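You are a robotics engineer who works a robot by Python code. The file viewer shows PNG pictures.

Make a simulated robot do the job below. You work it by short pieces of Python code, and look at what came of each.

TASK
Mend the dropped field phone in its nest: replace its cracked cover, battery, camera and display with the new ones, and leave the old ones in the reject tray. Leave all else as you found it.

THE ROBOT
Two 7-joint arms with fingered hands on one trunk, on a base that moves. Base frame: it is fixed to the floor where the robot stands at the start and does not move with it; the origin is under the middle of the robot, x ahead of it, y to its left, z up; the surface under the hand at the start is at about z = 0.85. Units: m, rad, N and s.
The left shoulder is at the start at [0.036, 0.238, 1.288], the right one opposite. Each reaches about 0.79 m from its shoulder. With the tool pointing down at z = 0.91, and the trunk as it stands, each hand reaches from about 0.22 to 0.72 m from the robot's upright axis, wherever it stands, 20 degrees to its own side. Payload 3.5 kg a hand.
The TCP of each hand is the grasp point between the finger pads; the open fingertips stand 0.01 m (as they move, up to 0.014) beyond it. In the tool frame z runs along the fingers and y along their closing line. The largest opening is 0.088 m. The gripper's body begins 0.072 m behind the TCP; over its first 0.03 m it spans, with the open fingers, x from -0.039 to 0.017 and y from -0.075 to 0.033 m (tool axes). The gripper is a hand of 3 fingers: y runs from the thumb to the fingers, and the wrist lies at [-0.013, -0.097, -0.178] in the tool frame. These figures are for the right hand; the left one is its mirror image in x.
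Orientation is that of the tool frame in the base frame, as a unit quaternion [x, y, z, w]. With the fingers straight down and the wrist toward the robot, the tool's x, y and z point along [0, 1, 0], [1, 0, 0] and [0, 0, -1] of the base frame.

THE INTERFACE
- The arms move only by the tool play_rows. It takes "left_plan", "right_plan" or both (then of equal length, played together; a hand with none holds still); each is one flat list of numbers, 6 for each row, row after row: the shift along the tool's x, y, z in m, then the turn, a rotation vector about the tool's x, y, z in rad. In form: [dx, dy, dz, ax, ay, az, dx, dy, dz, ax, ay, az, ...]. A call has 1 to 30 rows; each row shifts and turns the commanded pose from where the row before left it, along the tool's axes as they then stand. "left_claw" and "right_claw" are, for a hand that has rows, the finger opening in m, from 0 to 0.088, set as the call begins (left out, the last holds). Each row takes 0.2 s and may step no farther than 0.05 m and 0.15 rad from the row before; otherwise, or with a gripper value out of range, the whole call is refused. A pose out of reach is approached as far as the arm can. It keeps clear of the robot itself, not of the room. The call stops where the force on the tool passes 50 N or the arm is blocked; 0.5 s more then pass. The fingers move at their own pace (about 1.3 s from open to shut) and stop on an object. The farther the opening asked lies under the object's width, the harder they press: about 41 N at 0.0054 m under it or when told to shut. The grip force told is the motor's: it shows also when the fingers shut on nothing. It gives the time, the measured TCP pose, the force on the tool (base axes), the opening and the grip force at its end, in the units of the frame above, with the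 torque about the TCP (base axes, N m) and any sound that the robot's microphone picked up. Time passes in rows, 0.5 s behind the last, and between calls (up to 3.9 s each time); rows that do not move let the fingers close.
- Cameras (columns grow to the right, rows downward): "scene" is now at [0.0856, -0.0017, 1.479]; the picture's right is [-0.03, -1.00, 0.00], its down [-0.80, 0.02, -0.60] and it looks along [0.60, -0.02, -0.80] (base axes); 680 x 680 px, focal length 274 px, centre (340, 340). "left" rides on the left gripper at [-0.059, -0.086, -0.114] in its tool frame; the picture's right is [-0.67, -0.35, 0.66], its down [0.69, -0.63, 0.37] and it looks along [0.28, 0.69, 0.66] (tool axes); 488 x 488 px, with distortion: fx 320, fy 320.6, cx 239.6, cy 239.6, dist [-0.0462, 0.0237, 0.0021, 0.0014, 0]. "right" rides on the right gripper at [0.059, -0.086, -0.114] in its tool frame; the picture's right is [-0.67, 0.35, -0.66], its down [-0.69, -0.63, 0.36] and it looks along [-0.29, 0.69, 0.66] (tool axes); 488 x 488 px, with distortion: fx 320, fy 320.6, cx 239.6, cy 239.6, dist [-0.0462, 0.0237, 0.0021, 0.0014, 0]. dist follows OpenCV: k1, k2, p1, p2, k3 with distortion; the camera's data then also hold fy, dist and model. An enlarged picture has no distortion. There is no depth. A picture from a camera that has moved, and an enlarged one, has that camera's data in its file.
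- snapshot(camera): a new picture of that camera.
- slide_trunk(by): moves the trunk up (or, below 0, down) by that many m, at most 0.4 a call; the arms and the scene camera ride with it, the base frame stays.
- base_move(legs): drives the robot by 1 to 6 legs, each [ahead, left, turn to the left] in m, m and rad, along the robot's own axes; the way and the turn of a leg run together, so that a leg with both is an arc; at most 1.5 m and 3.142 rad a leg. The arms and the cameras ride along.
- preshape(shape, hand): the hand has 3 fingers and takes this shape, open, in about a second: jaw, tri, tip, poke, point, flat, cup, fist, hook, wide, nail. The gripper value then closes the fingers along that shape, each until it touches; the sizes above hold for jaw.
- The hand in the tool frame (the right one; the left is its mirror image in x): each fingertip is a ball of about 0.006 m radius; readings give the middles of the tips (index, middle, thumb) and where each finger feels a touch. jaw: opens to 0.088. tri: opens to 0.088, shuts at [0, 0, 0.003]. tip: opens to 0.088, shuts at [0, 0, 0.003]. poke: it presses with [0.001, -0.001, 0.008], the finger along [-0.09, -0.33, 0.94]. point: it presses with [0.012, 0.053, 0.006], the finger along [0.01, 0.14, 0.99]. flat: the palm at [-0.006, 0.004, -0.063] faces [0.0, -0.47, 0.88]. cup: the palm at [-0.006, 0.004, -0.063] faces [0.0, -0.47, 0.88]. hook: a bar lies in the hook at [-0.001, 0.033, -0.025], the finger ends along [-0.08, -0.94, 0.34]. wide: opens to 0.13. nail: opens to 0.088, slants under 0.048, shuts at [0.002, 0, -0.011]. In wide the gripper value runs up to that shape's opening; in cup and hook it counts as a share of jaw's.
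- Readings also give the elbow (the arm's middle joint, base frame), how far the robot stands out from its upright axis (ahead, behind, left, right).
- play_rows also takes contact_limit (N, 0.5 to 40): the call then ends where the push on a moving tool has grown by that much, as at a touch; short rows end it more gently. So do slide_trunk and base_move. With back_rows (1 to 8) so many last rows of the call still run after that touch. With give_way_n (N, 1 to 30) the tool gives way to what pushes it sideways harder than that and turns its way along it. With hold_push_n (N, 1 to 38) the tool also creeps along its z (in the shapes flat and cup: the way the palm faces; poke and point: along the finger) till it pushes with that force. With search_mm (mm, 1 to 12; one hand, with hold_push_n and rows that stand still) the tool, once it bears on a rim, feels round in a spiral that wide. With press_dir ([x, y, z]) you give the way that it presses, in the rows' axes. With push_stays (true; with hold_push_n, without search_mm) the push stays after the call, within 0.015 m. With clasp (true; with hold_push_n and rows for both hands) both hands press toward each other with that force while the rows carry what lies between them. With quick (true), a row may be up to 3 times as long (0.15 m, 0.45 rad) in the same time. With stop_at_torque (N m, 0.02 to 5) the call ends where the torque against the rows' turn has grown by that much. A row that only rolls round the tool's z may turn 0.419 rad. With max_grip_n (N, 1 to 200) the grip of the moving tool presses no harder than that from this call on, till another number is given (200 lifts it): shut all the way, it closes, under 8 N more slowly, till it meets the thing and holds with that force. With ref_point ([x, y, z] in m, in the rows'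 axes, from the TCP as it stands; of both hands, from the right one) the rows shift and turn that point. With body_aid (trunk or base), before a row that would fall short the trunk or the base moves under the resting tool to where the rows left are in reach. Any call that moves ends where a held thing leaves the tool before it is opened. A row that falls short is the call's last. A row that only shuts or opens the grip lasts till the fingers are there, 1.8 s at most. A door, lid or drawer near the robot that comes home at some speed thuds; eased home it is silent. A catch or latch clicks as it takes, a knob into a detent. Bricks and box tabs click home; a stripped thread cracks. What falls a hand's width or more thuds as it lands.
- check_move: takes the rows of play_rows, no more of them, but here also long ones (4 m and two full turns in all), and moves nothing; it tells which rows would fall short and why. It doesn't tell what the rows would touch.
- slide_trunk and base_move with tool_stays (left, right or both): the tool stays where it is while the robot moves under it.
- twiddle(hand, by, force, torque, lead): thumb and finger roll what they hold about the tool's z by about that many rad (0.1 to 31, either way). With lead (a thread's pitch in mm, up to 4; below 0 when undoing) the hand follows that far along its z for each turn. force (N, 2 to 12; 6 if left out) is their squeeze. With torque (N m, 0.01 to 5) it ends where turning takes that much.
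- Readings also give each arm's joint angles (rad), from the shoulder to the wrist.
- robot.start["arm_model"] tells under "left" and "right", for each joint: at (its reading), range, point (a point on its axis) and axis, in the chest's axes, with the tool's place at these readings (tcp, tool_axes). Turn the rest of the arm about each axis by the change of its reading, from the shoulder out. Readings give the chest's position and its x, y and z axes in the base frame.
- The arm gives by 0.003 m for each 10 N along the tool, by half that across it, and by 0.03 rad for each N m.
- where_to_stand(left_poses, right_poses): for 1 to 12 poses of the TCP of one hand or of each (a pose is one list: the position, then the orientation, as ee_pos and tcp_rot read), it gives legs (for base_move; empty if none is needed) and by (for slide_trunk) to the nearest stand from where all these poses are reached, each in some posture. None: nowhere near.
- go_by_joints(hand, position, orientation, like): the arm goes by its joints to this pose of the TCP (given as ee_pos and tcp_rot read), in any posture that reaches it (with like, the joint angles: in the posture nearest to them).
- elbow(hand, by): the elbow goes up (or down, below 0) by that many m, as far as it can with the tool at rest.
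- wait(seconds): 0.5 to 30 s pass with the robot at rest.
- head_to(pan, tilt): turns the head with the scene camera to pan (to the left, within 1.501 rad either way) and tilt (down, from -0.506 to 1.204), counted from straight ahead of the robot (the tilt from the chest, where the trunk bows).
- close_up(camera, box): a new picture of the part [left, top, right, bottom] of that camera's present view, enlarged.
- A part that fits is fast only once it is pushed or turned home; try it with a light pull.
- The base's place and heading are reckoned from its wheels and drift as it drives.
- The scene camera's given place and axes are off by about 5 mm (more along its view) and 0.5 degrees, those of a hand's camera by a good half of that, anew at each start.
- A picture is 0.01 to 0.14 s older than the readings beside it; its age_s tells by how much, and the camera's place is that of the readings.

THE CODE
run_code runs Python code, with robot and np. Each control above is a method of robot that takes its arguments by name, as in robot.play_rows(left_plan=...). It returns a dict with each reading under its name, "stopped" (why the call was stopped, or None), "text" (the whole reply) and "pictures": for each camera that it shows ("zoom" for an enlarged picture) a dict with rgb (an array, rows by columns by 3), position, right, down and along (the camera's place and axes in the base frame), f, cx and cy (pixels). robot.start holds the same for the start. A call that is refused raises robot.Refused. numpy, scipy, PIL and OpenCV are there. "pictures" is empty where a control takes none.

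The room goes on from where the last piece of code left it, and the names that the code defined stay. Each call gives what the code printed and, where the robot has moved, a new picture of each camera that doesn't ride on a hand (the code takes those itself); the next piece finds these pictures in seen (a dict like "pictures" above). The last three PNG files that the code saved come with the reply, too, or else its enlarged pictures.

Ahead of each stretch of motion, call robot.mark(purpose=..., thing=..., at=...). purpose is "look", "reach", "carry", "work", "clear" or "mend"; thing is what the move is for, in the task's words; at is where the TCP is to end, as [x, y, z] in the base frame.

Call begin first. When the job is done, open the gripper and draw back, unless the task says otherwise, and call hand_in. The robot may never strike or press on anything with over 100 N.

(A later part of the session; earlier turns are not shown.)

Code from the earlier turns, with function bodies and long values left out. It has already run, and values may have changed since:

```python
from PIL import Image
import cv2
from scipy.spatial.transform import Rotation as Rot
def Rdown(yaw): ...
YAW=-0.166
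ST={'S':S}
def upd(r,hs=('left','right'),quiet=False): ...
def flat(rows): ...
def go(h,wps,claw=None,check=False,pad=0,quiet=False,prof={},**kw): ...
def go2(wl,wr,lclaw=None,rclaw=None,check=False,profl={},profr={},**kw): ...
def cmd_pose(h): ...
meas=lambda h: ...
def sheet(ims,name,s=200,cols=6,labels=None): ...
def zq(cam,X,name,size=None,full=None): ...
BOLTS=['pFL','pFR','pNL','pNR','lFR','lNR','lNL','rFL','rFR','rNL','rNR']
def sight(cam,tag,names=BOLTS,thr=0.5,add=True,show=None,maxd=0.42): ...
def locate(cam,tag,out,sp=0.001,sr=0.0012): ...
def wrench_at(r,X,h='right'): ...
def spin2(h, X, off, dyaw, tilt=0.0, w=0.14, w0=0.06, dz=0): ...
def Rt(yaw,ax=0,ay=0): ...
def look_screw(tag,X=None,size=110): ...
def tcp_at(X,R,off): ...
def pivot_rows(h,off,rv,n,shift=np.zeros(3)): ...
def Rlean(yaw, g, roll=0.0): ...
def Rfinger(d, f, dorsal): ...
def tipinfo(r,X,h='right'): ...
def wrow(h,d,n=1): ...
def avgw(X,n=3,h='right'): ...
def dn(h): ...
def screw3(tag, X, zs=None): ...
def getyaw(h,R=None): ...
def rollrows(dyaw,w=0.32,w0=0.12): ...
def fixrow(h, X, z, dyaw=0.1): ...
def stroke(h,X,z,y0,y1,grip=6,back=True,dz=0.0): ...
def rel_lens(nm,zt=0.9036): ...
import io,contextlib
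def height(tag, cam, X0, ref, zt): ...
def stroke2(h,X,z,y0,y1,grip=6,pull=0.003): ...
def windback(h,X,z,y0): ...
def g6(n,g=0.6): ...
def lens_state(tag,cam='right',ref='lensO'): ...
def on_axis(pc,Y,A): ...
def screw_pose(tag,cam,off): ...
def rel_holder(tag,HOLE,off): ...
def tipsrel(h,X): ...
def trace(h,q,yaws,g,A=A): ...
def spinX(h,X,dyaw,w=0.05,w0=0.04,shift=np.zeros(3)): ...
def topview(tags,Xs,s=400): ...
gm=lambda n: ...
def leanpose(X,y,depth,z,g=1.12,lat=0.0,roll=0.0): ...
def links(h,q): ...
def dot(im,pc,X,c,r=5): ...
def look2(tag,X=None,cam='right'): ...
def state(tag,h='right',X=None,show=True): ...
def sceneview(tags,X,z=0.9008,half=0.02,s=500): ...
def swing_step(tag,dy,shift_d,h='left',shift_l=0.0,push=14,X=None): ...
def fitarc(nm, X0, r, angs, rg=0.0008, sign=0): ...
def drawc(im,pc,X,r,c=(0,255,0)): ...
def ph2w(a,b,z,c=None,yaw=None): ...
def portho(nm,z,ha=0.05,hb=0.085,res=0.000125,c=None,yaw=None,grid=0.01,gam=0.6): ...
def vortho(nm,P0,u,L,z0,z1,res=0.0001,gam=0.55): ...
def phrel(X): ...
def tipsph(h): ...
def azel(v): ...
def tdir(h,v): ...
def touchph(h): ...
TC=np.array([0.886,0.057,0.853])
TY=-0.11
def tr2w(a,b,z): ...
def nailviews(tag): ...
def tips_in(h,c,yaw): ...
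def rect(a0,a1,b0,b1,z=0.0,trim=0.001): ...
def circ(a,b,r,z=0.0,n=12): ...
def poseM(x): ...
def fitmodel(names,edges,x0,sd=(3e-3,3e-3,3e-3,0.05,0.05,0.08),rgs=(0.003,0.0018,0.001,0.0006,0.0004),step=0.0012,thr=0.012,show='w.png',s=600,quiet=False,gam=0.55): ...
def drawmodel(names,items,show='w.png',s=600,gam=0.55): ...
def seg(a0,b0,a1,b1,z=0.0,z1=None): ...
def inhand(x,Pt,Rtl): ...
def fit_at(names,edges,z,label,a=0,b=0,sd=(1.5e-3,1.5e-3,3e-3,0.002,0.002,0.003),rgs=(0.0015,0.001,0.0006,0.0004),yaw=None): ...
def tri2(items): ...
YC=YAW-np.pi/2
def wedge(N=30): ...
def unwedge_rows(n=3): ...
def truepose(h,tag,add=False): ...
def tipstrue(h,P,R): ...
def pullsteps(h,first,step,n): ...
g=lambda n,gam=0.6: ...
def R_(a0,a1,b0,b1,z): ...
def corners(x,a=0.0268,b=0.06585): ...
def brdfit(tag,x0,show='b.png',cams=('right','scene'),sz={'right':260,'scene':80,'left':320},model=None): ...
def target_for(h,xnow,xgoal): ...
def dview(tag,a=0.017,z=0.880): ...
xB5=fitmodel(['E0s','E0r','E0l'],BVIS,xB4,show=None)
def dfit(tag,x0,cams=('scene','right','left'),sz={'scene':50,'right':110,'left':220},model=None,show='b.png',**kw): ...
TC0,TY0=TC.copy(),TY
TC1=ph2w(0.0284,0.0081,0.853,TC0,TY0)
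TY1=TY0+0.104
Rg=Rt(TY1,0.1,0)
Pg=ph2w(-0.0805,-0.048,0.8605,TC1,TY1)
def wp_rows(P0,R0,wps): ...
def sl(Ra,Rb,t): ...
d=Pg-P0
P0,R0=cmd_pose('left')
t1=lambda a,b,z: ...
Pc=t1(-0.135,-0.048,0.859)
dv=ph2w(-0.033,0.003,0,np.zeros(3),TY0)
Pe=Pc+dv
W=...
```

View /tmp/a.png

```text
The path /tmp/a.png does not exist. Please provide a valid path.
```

```python
Image.fromarray(np.hstack([portho('T0',0.8545,ha=0.16,hb=0.12,res=0.0004,c=TC,yaw=TY,grid=0.02),portho('T5',0.8545,ha=0.16,hb=0.12,res=0.0004,c=TC,yaw=TY,grid=0.02)])).save('c.png')
ND=np.array([0.51,-0.40,0.872])
zq('scene',ND,'N0',size=45); zq('scene',ph2w(0,-0.03,0.875),'F0r',size=42); zq('right',ph2w(0,-0.03,0.875),'F0a',size=190); zq('scene',ph2w(0,0,0.875),'F0p',size=78)
sheet([g('N0'),g('F0r'),g('F0a'),g('F0p')],'b.png',s=800,cols=2)
```

```text
at 663 s; pictures: c.png, b.png
```

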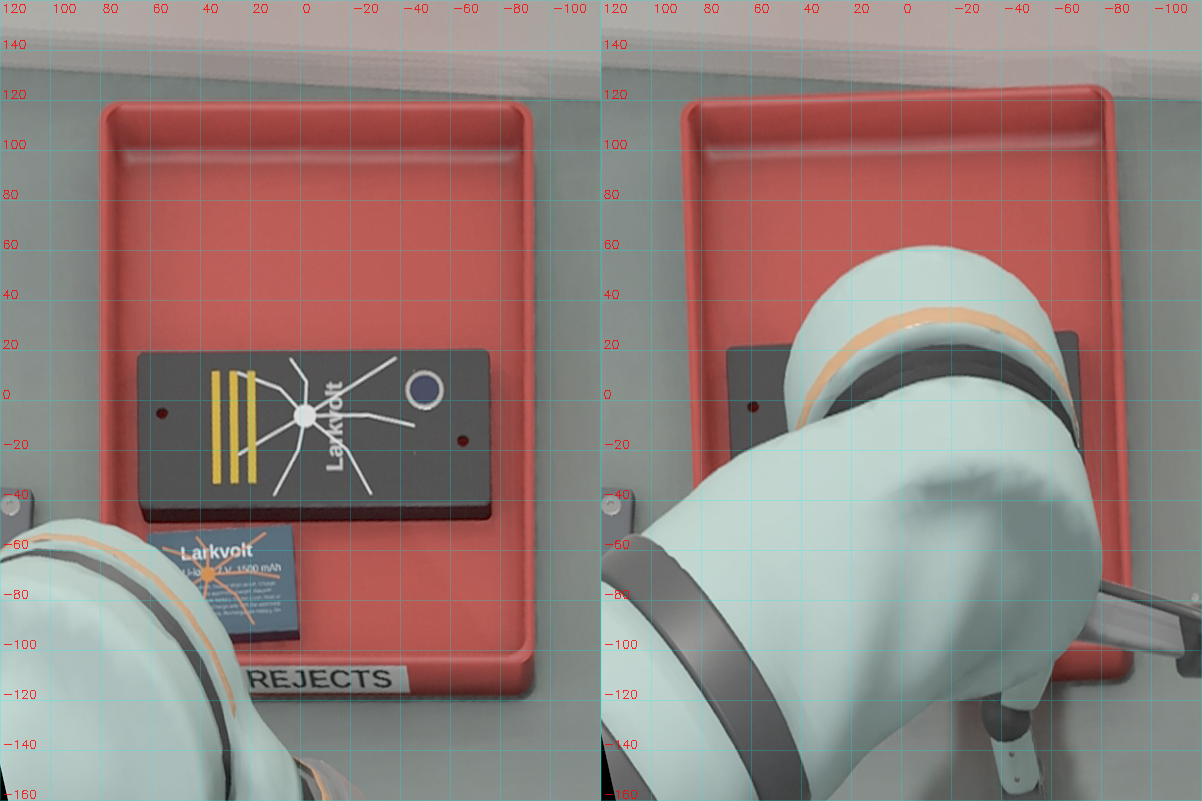

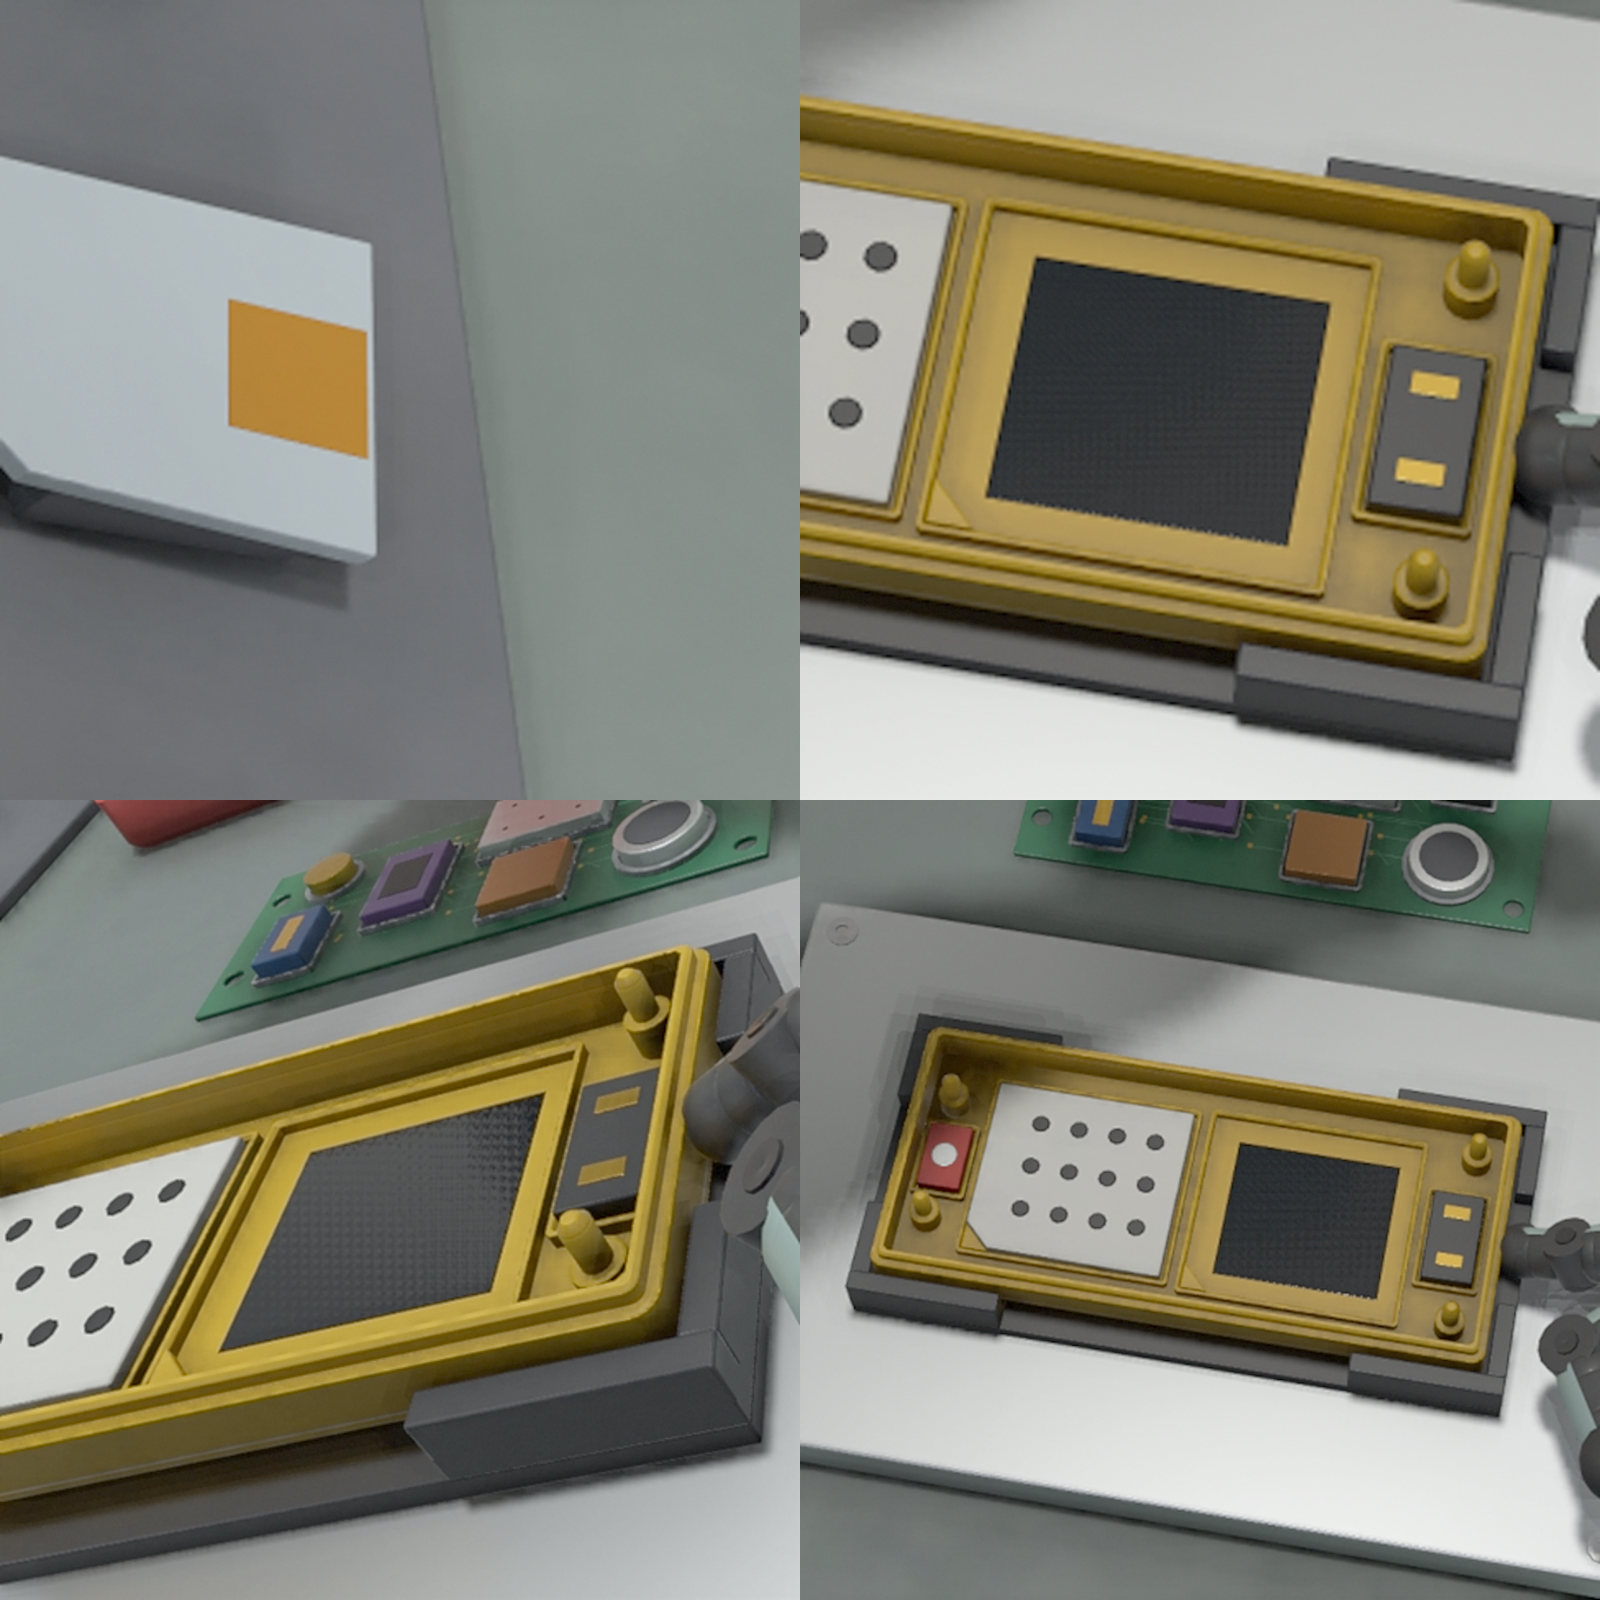

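```python
TC=ph2w(0.003,0.0045,0.853,TC0,TY0); TY=TY0+0.04
ND=np.array([0.514,-0.372,0.872]); zq('scene',ND,'N0',size=45)
im=portho('N0',0.872,ha=0.045,hb=0.045,res=0.0001,c=ND,yaw=0.0,grid=0.01); Image.fromarray(np.hstack([im,cv2.resize(g('N0'),im.shape[:2])])).save('a.png')
c=ph2w(0.001,-0.024,0)
Image.fromarray(np.hstack([portho('F0r',0.8731,ha=0.03,hb=0.032,res=0.00007,c=c,grid=0.005),portho('F0a',0.8731,ha=0.03,hb=0.032,res=0.00007,c=c,grid=0.005)])).save('b.png')
for n,it in {'winFL':[('F0r',(235,257)),('F0a',(315,352))],'winFR':[('F0r',(531,303)),('F0a',(545,293))],'winNL':[('F0r',(186,495)),('F0a',(220,551))],'frFR':[('F0r',(578,262)),('F0a',(584,246))],'frFL':[('F0r',(188,203)),('F0a',(275,325))]}.items():
    X,res=tri2([(a,b,800) for a,b in it]); print(n,phrel(X).round(4),res)
```

```text
winFL [ 0.0186 -0.0061  0.8705] [0.5, 0.5]
winFR [ 0.0181 -0.0439  0.8712] [0.2, 0.2]
winNL [-0.0153 -0.006   0.871 ] [0.3, 0.3]
frFR [ 0.0245 -0.0491  0.8723] [0.5, 0.5]
frFL [0.0236 0.0009 0.8734] [0.4, 0.4]
at 663 s; pictures: a.png, b.png
```

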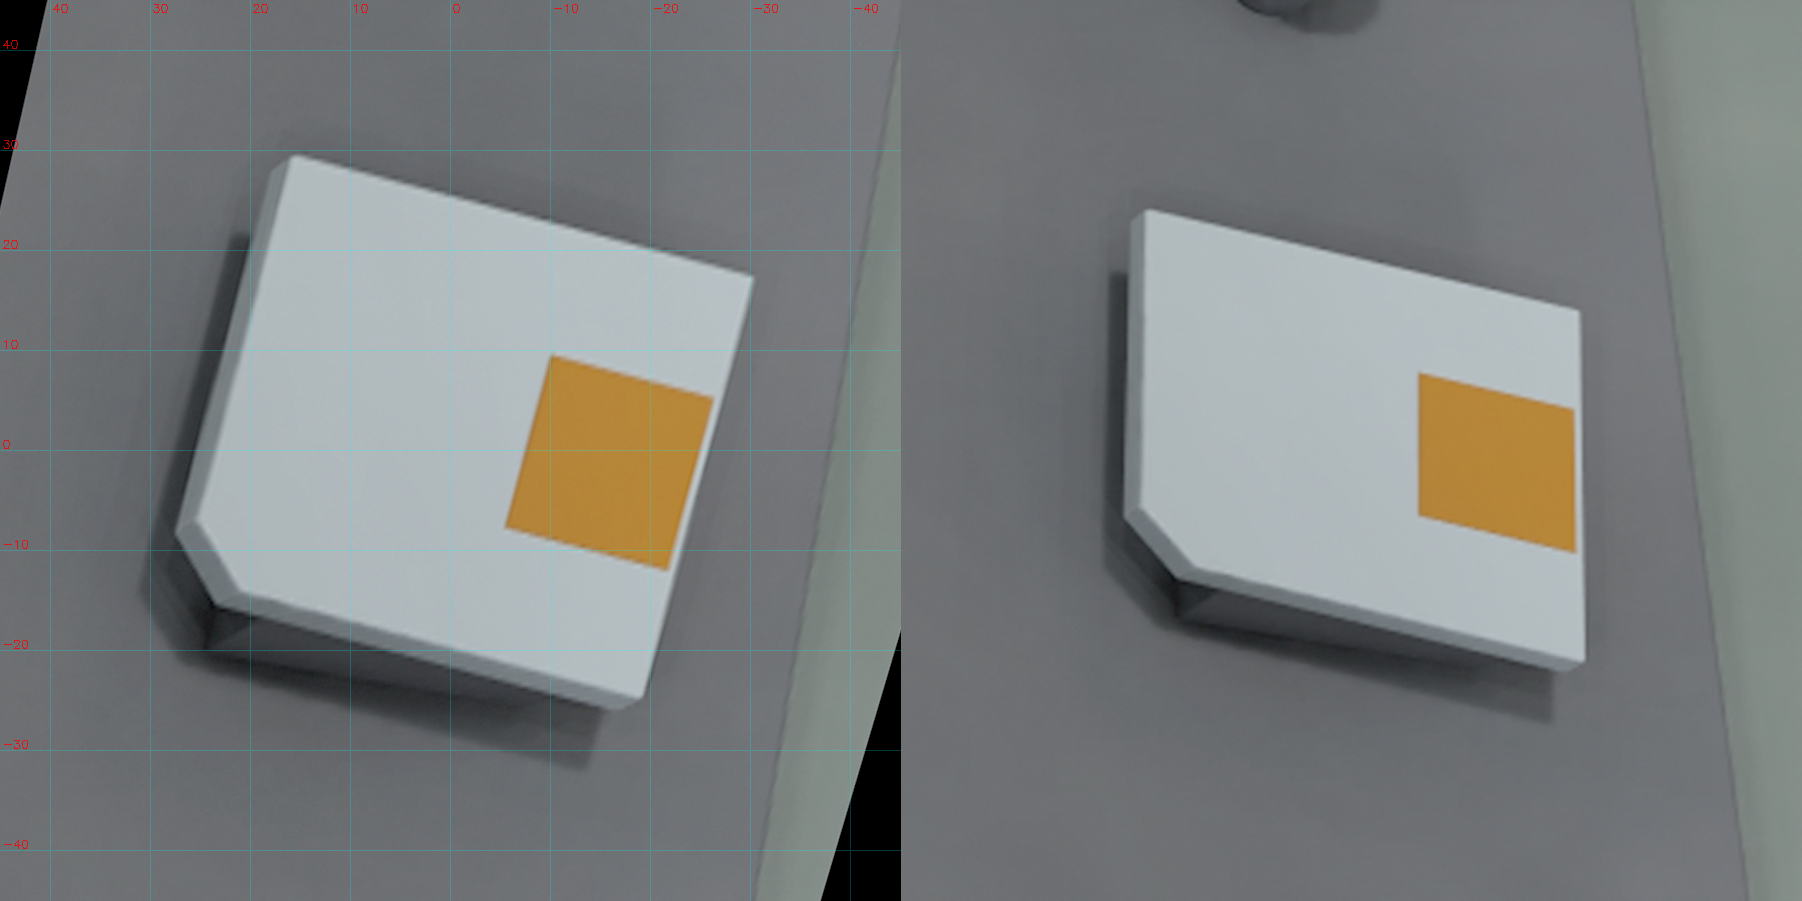

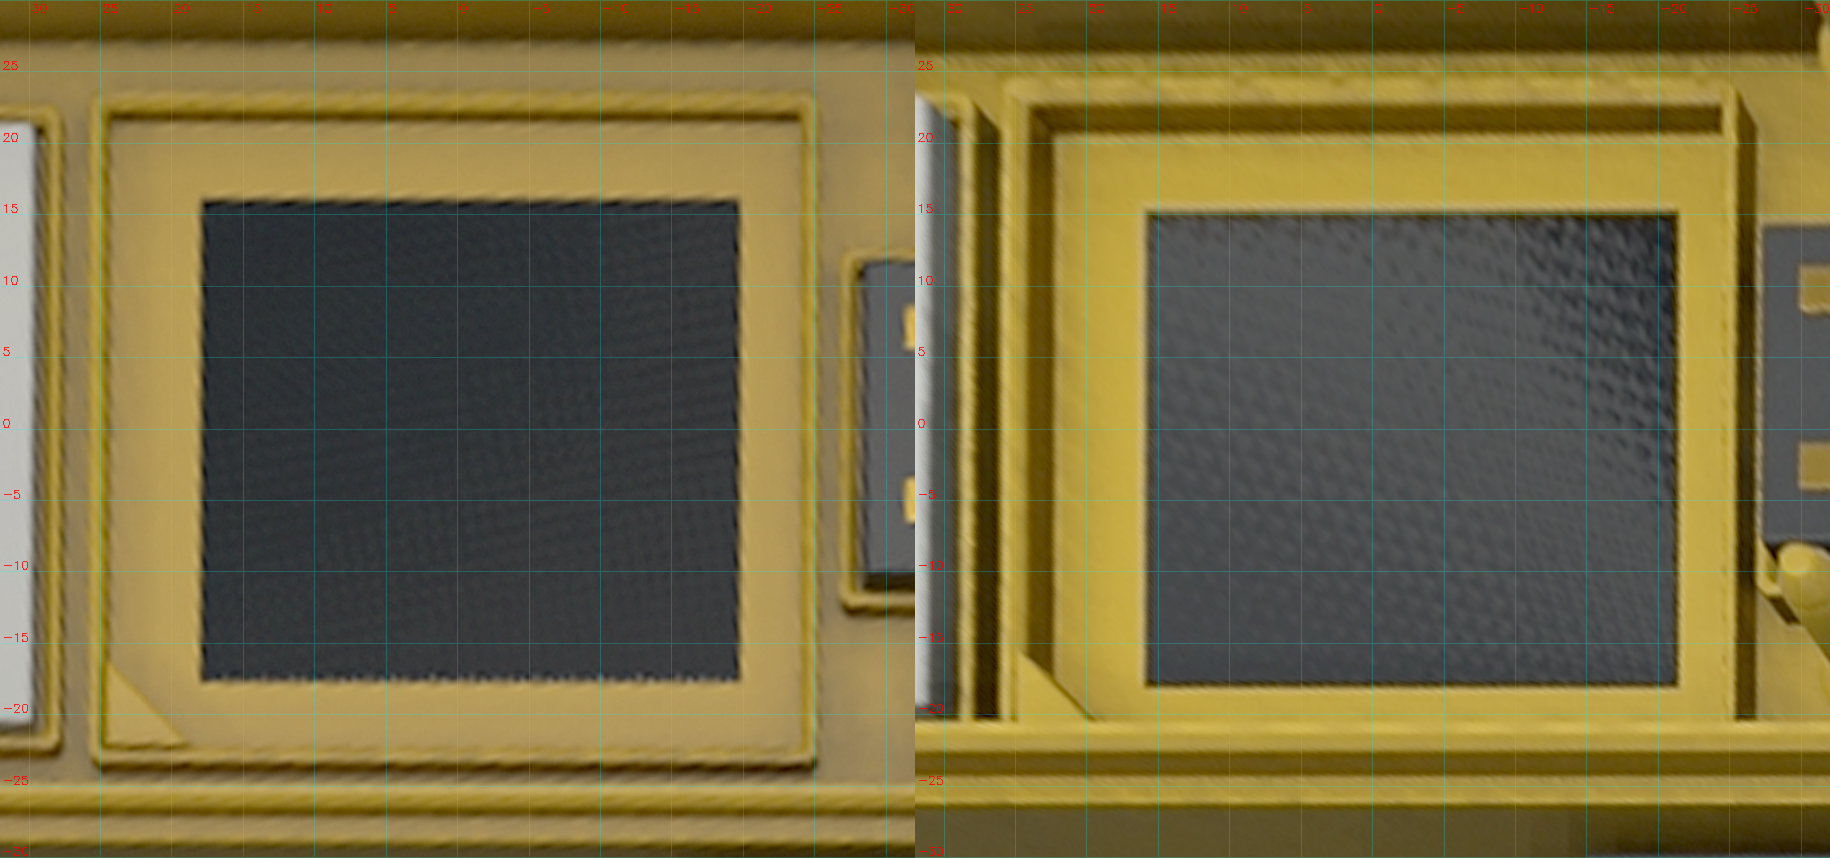

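```python
DSP=seg(21.85,-23,21.85,23)+seg(21,-23.85,-21,-23.85)+seg(21,23.85,-15,23.85)+seg(-21.85,-23,-21.85,17)+seg(-21.2,18.5,-16.5,23.2)+rect(-9,9,-22.8,-5.8,0.0001,trim=0.0005)
xN=fitmodel(['N0'],DSP,[0.516,-0.3746,0.872,0,0,-0.255],sd=(3e-3,3e-3,3e-3,0.004,0.004,0.05),show=None)
FRM=rect(-16.8,16.8,-19.7,18.0,-0.0017)+rect(-22.4,22.4,-24.4,24.4,0.0)
xF=fitmodel(['F0r','F0a'],rect(-16.8,16.8,-18.85,18.85,0),[*ph2w(0.0012,-0.025,0.8713),0,0,YAW],sd=(3e-3,3e-3,3e-3,0.004,0.004,0.05),show='a.png'); print(phrel(xF[:3]))
Rn=Rdown(xN[5]+np.pi/2)
P0,R0=cmd_pose('right'); print(P0)
W=[(ph2w(-0.003,-0.085,0.885),R0),(ph2w(-0.01,-0.12,0.93),sl(R0,Rn,0.15)),(xN[:3]+[0,0.02,0.06],Rn),(xN[:3]+[0,0,0.015],Rn)]
go('right',W,check=True)
print(robot.where_to_stand(right_poses=[[*map(float,xN[:3]),*map(float,Rot.from_matrix(Rn).as_quat())],[*map(float,ph2w(0,-0.024,0.885)),*map(float,Rot.from_matrix(Rdown(YAW+np.pi/2)).as_quat())]])['text'])
```

```text
fit [ 0.5162 -0.3735  0.8724] tilt [-0.     0.001] yaw -0.2592 sd [0.5  0.86 1.28] [0.004 0.004 0.003] inl 195/195/195
fit [0.5595 0.0164 0.8712] tilt [ 0.007 -0.001] yaw -0.1660 sd [0.11 0.06 0.14] [0.006 0.006 0.005] inl 205/220/220
[ 0.0012 -0.0248  0.8712]
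[ 0.5492 -0.0205  0.8729]
23 every row is in reach
right fingertips at the last pose, as now bent (base frame): [[0.516, -0.37, 0.884], [0.522, -0.378, 0.927], [0.511, -0.375, 0.921]]
legs: []
by: 0.0
at 663 s; pictures: scene, a.png
```

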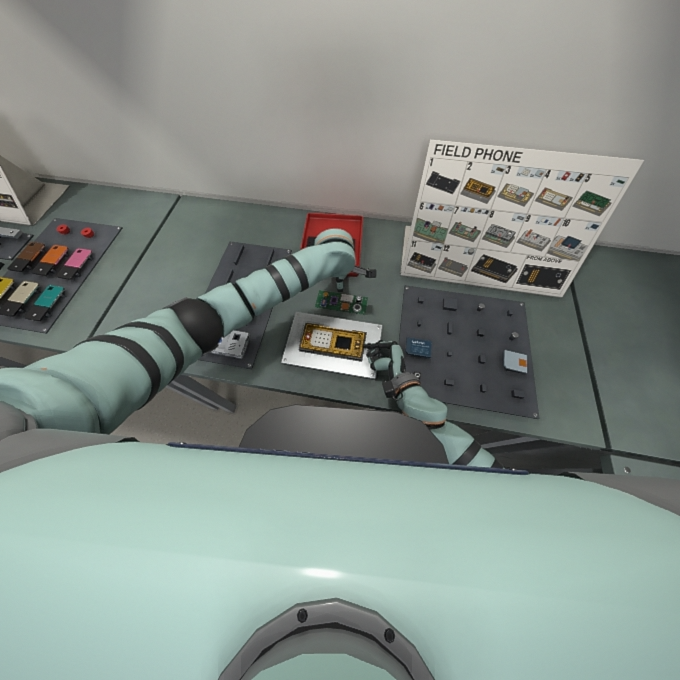

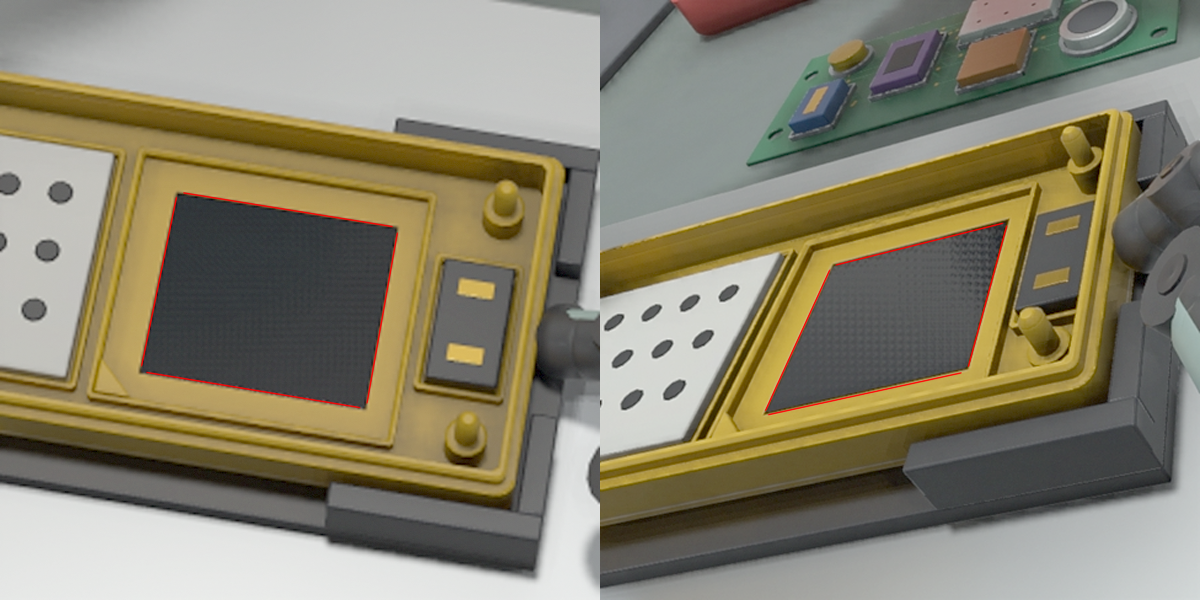

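```python
PL,RL=cmd_pose('left'); PR,RR_=cmd_pose('right')
robot.mark(purpose='clear',thing='reject tray and phone shell',at=[float(x) for x in ph2w(-0.008,-0.105,0.935)])
Pu=ph2w(-0.003,-0.081,0.8775)
WR=[(PR+(Pu-PR)*0.5,RR_),(Pu,RR_),(ph2w(-0.004,-0.086,0.888),RR_),(ph2w(-0.006,-0.093,0.910),sl(RR_,Rn,0.03)),(ph2w(-0.008,-0.105,0.935),sl(RR_,Rn,0.09))]
WL=[(PL+[0.004,0,0.001],RL),(PL+[0.005,0,0.008],RL),(PL+[0.005,0,0.022],RL),(PL+[0.002,0,0.036],RL),(PL+[-0.004,-0.002,0.044],sl(RL,Rdown(YC),0.04))]
r=upd(robot.play_rows(left_plan=flat(wp_rows(PL,RL,WL)),right_plan=flat(wp_rows(PR,RR_,WR))),quiet=True); print(r['stopped'])
r=upd(robot.preshape(shape='jaw',hand='right'),quiet=True)
robot.mark(purpose='reach',thing='new display',at=[float(x) for x in xN[:3]+[0,0,0.002]])
CB=xB5[:3]+poseM(xB5)@np.array([0.0148,-0.0437,0.0088]); print('old camera top',CB)
PLh=np.r_[CB[:2],0.885]
r=go2([(np.r_[PLh[:2],0.905],Rdown(YC)),(PLh,Rdown(YC))],[(xN[:3]+[0,0.03,0.068],Rn),(xN[:3]+[0,0,0.022],Rn)],lclaw=0.018,rclaw=0.064)
zq('right',xN[:3],'N1r',size=260); zq('scene',xN[:3],'N1s',size=45)
sheet([g('N1r'),g('N1s')],'a.png',s=700,cols=2)
```

```text
None
old camera top [ 0.6929 -0.0222  0.8603]
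t 671.9 stopped: None
left [ 0.6927 -0.0229  0.8854] yaw -1.733 zax [-0.004  0.    -1.   ] F [-0.5, 0.6, 0.6] T [-0.04, 0.02, 0.01] w 0.0186 gf 0.0 q [ 0.93  0.28 -0.91  1.06  1.79 -1.3  -0.68] tips [[-0.0012, 0.0155, -0.0109], [0.0074, -0.0028, -0.0392], [-0.0023, -0.0142, -0.0125]]
right [ 0.516  -0.3728  0.8945] yaw 1.314 zax [-0.004  0.001 -1.   ] F [-0.1, 0.2, 0.8] T [0.0, -0.01, 0.02] w 0.0651 gf 0.1 q [ 0.48  1.53 -1.12  1.74 -1.07  0.83  1.31] tips [[0.0048, 0.0378, 0.002], [-0.0091, 0.0378, 0.0033], [0.0, -0.039, 0.0025]]
  | left joints allow a turn about the tool's z of: [0.524, -2.269]
  | right joints allow a turn about the tool's z of: [0.524, -3.665]
at 672 s; pictures: scene, a.png
```

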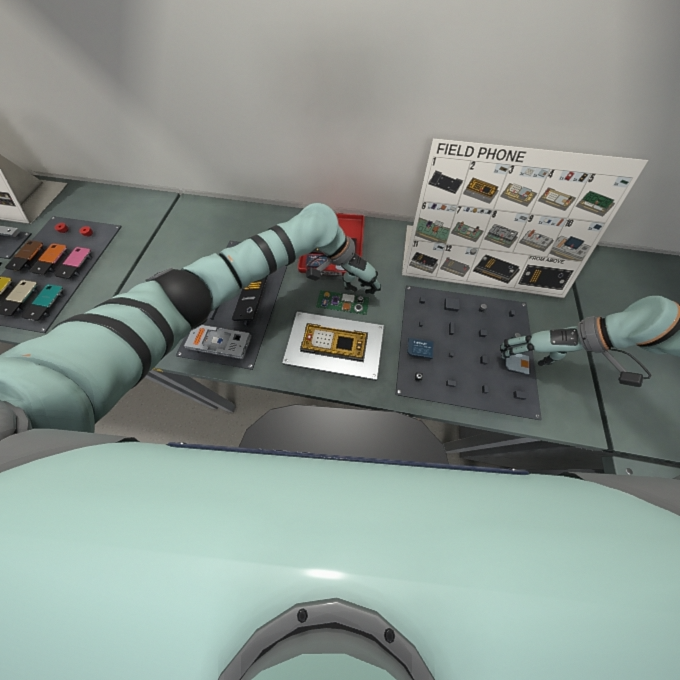

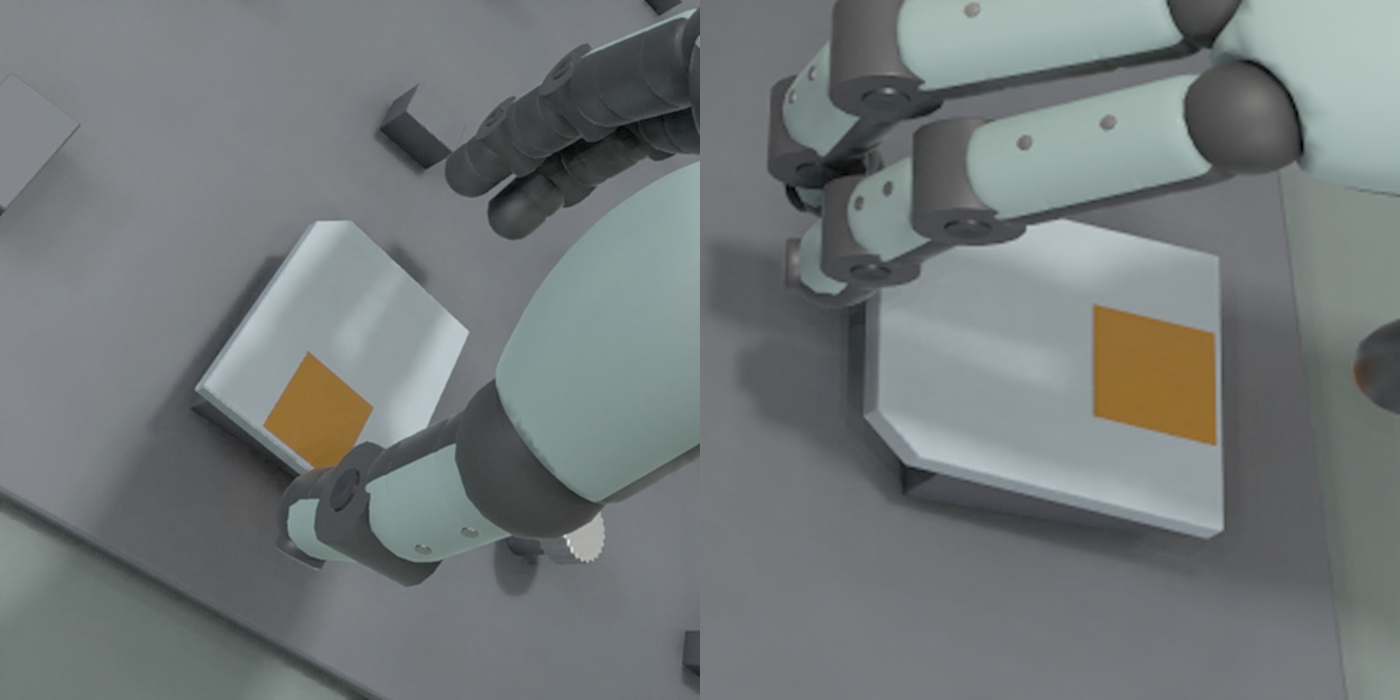

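```python
print(ST['S']['text'].split('trunk travel')[1])
def scenefix(tag):
    with contextlib.redirect_stdout(io.StringIO()) as f: o=sight('scene',tag,BOLTS,add=False); x=locate('scene',tag,o)
    print(f.getvalue().strip()[:230])
scenefix('N1S')
P,R=truepose('right','N1R')
x1=fitmodel(['N1r'],DSP,xN,sd=(4e-3,4e-3,4e-3,0.01,0.01,0.05),show=None,rgs=(0.004,0.003,0.002,0.001,0.0005)); print(inhand(x1,P,R)[0].round(4))
x2=fitmodel(['N1r','N1s'],DSP,x1,sd=(4e-3,4e-3,4e-3,0.01,0.01,0.05),show='a.png'); print(inhand(x2,P,R)[0].round(4),inhand(x2,P,R)[1].round(3)); print(P,meas('right')[0],cmd_pose('right')[0])
```

```text
left (down, up): [-0.352, 0.102]
robot x, y, heading: [0.2167, 0.0259, -0.06]
stands out: [0.559, 0.259, 0.336, 0.597]
chest position: [0.2003, 0.0263, 1.2759]
chest axes: [[0.9977, -0.0603, -0.0323], [0.0604, 0.9982, 0.0016], [0.0321, -0.0035, 0.9995]]
head pan, tilt: [0.079, 1.098]
N1S used ['pFR', 'pNL', 'pNR', 'lNR', 'lNL', 'rFL', 'rFR', 'rNL'] cam shift mm [ 0.07 -0.09  0.06] rot [0.  0.2 0.1] res 0.3
N1R right 1 bolts; true TCP (phone frame) [ 0.0238 -0.4162  0.8951] cmd [ 0.0226 -0.4164  0.894 ]
fit [ 0.5144 -0.3779  0.8752] tilt [0.005 0.003] yaw -0.2513 sd [0.36 0.33 0.7 ] [0.009 0.009 0.004] inl 128/160/195
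[ 0.0014 -0.0051  0.0199]
fit [ 0.5153 -0.377   0.8731] tilt [ 0.035 -0.009] yaw -0.2565 sd [0.09 0.07 0.13] [0.005 0.006 0.003] inl 195/233/390
[ 0.0008 -0.004   0.022 ] [[-1.     0.001  0.011]
 [ 0.     0.999 -0.036]
 [-0.011 -0.036 -0.999]]
[ 0.5171 -0.3734  0.8951] [ 0.516  -0.3728  0.8945] [ 0.5158 -0.3733  0.894 ]
at 672 s; pictures: scene, a.png
```

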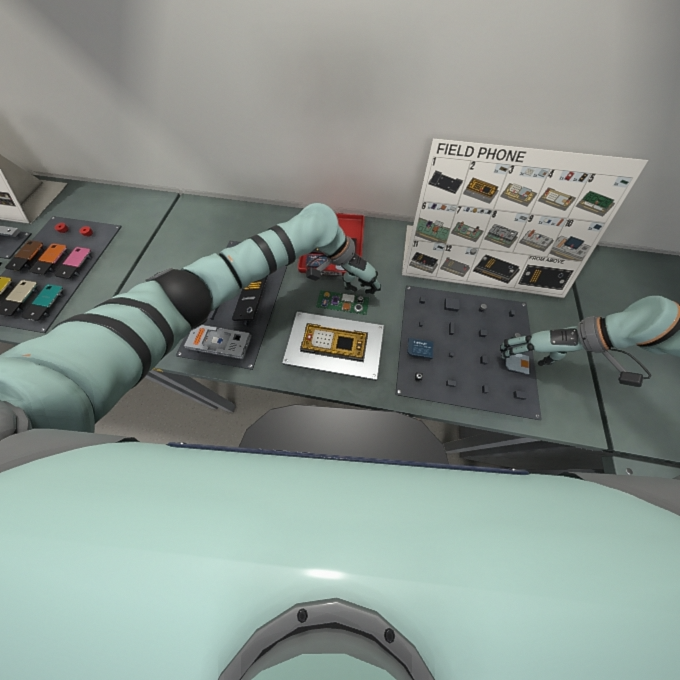

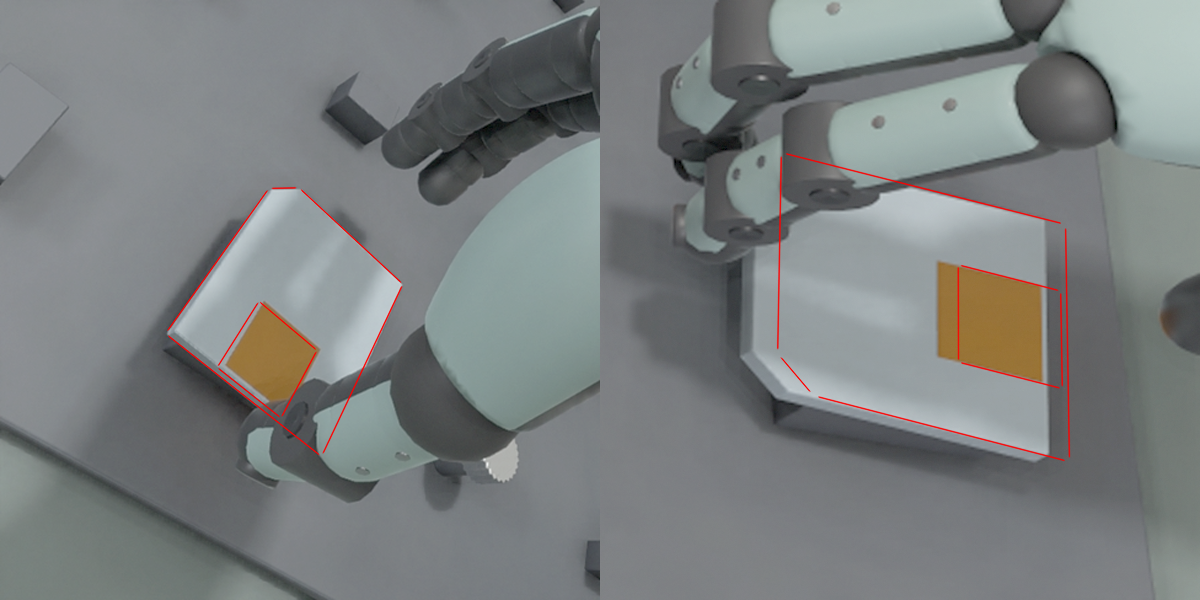

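```python
Xs=[]
for it in [[('N1r',(307,352)),('N1s',(394,416))],[('N1r',(374,407)),('N1s',(394,305))],[('N1r',(263,427)),('N1s',(516,445))]]:
    X,res=tri2([(a,b,700) for a,b in it]); print(X.round(4),res); Xs.append(X)
c0=(Xs[0]+Xs[1])/2+Rot.from_euler('z',-0.257).as_matrix()@np.array([0,0.0058,0])
x2=fitmodel(['N1r','N1s'],DSP,[*c0,0,0,-0.257],sd=(2e-3,2e-3,2e-3,0.005,0.005,0.02),show='a.png',rgs=(0.0015,0.001,0.0006,0.0004)); print(inhand(x2,P,R)[0].round(4),inhand(x2,P,R)[1].round(3))
```

```text
[ 0.5072 -0.379   0.8704] [0.3, 0.3]
[ 0.5244 -0.3834  0.8709] [0.4, 0.4]
[ 0.503  -0.3953  0.8705] [0.4, 0.4]
fit [ 0.5169 -0.3752  0.8707] tilt [ 0.009 -0.015] yaw -0.2586 sd [0.06 0.05 0.07] [0.004 0.005 0.003] inl 257/323/390
[-0.0003 -0.0018  0.0244] [[-1.    -0.001  0.016]
 [-0.002  1.    -0.011]
 [-0.016 -0.011 -1.   ]]
at 672 s; pictures: a.png
```

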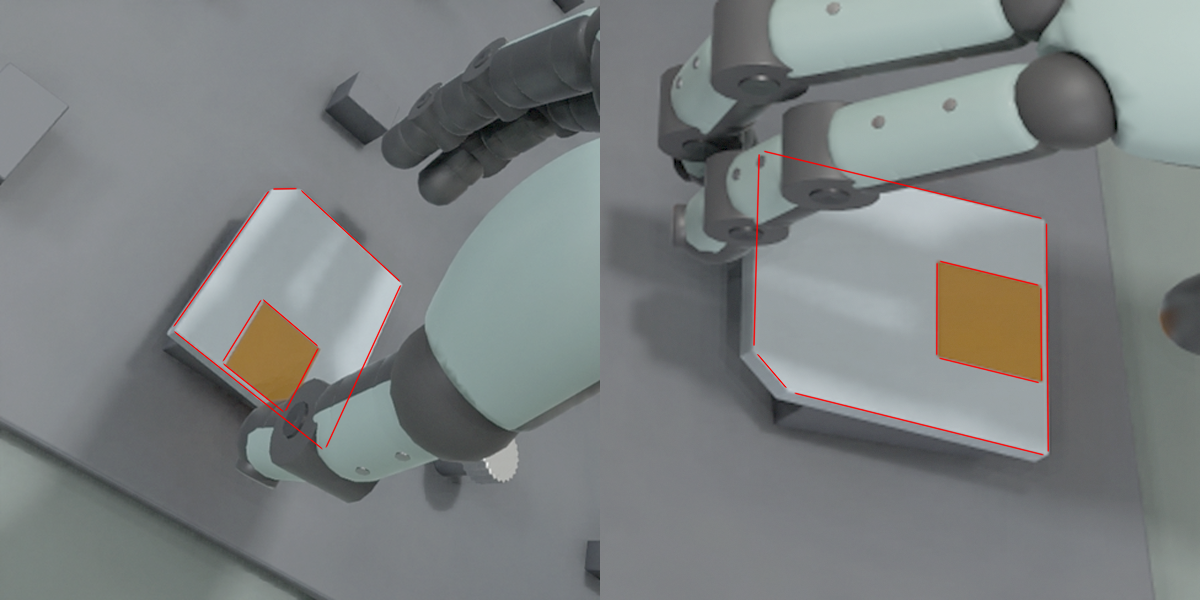

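```python
P0,R0=cmd_pose('right')
r=go('right',[(P0+R0@np.array([0.0005,-0.0012,0.0227]),R0)],prof=dict(v=0.012,v0=0.008,v1=0.003,a=0.005))
P,R=truepose('right','N2R'); print('display in tool',inhand(x2,P,R)[0].round(4),r['right_fingertips'])
zq('right',x2[:3],'N2r',size=240); zq('scene',x2[:3],'N2s',size=45)
x3=fitmodel(['N2r','N2s'],DSP,x2,sd=(2e-3,2e-3,2e-3,0.005,0.005,0.02),show='a.png',rgs=(0.0015,0.001,0.0006,0.0004)); print(inhand(x3,P,R)[0].round(4))
```

```text
t 673.2 stopped: None
right [ 0.5158 -0.3733  0.8714] yaw 1.314 zax [-0.004  0.001 -1.   ] F [0.9, -1.4, 0.6] T [0.02, 0.01, 0.06] w 0.0651 gf 0.0 q [ 0.47  1.48 -1.13  1.69 -1.07  0.82  1.28] tips [[0.0048, 0.0378, 0.002], [-0.0091, 0.0378, 0.0033], [0.0, -0.039, 0.0025]]
  | right joints allow a turn about the tool's z of: [0.524, -3.665]
N2R right 2 bolts; true TCP (phone frame) [ 0.0228 -0.4166  0.8726] cmd [ 0.0217 -0.4173  0.872 ]
display in tool [-0.0013 -0.0013  0.0019] [[0.0048, 0.0378, 0.002], [-0.0091, 0.0378, 0.0033], [0.0, -0.039, 0.0025]]
fit [ 0.5169 -0.3748  0.8709] tilt [ 0.007 -0.007] yaw -0.2540 sd [0.07 0.04 0.07] [0.003 0.005 0.003] inl 281/294/390
[-0.0012 -0.001   0.0017]
at 673 s; pictures: scene, a.png
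```

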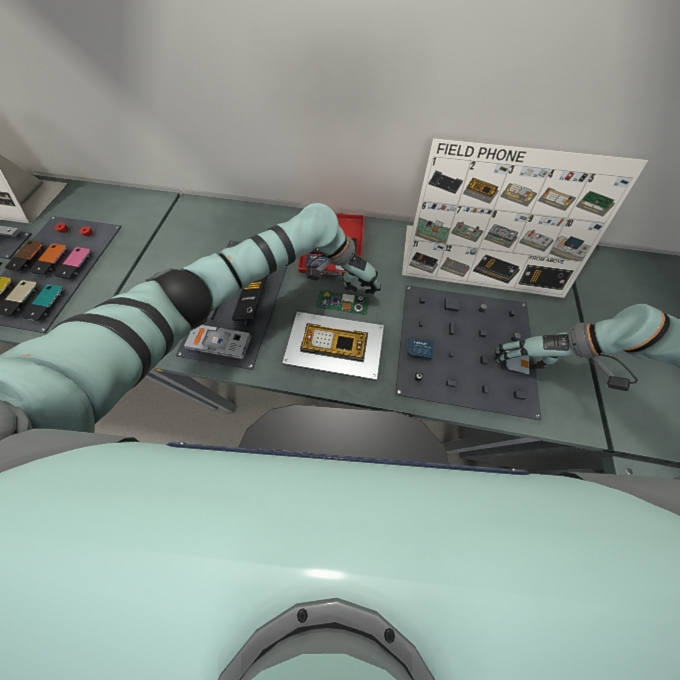

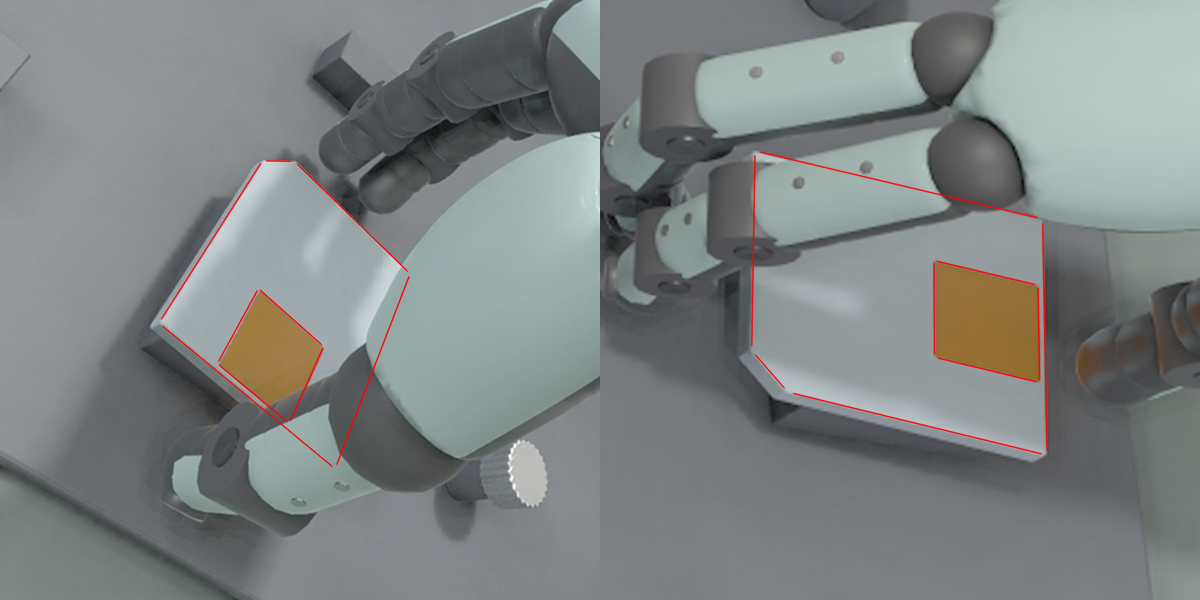

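```python
r=upd(robot.play_rows(right_plan=[0.]*6,right_claw=0.0,max_grip_n=7),('right',))
robot.mark(purpose='carry',thing='new display, to its frame in the shell',at=[float(x) for x in ph2w(0.0,-0.024,0.885)])
zq('right',x2[:3],'N3r',size=240); zq('scene',x2[:3],'N3s',size=45); P,R=truepose('right','N3R')
x3=fitmodel(['N3r','N3s'],DSP,x3,sd=(2e-3,2e-3,2e-3,0.03,0.03,0.03),show='a.png',rgs=(0.002,0.0015,0.001,0.0006,0.0004)); print(inhand(x3,P,R)[0].round(4),Rot.from_matrix(inhand(x3,P,R)[1]@np.diag([-1,1,-1])).as_rotvec().round(3))
```

```text
t 674.8 stopped: None
right [ 0.5158 -0.3733  0.8714] yaw 1.314 zax [-0.004  0.001 -1.   ] F [0.0, 0.0, 0.0] T [-0.03, 0.04, 0.02] w 0.0429 gf 7.1 q [ 0.47  1.48 -1.13  1.69 -1.07  0.82  1.28] tips [[0.0054, 0.025, 0.0027], [-0.0093, 0.0271, 0.0025], [-0.0001, -0.0298, 0.0022]]
  | left_mean force: [-0.05, 0.1, 0.07]
  | right_mean force: [0.06, -0.09, -0.05]
  | right_touch: [[0.0047, 0.0231, 0.0024], [-0.009, 0.0224, 0.0035], [-0.0004, -0.0257, 0.0025]]
  | right joints allow a turn about the tool's z of: [0.524, -3.665]
N3R right 2 bolts; true TCP (phone frame) [ 0.0228 -0.4166  0.8726] cmd [ 0.0218 -0.4174  0.872 ]
fit [ 0.5166 -0.3751  0.871 ] tilt [0.004 0.008] yaw -0.2647 sd [0.07 0.06 0.09] [0.004 0.005 0.003] inl 244/265/390
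[-0.001  -0.0012  0.0017] [-0.007  0.006  0.006]
at 675 s; pictures: scene, a.png
```

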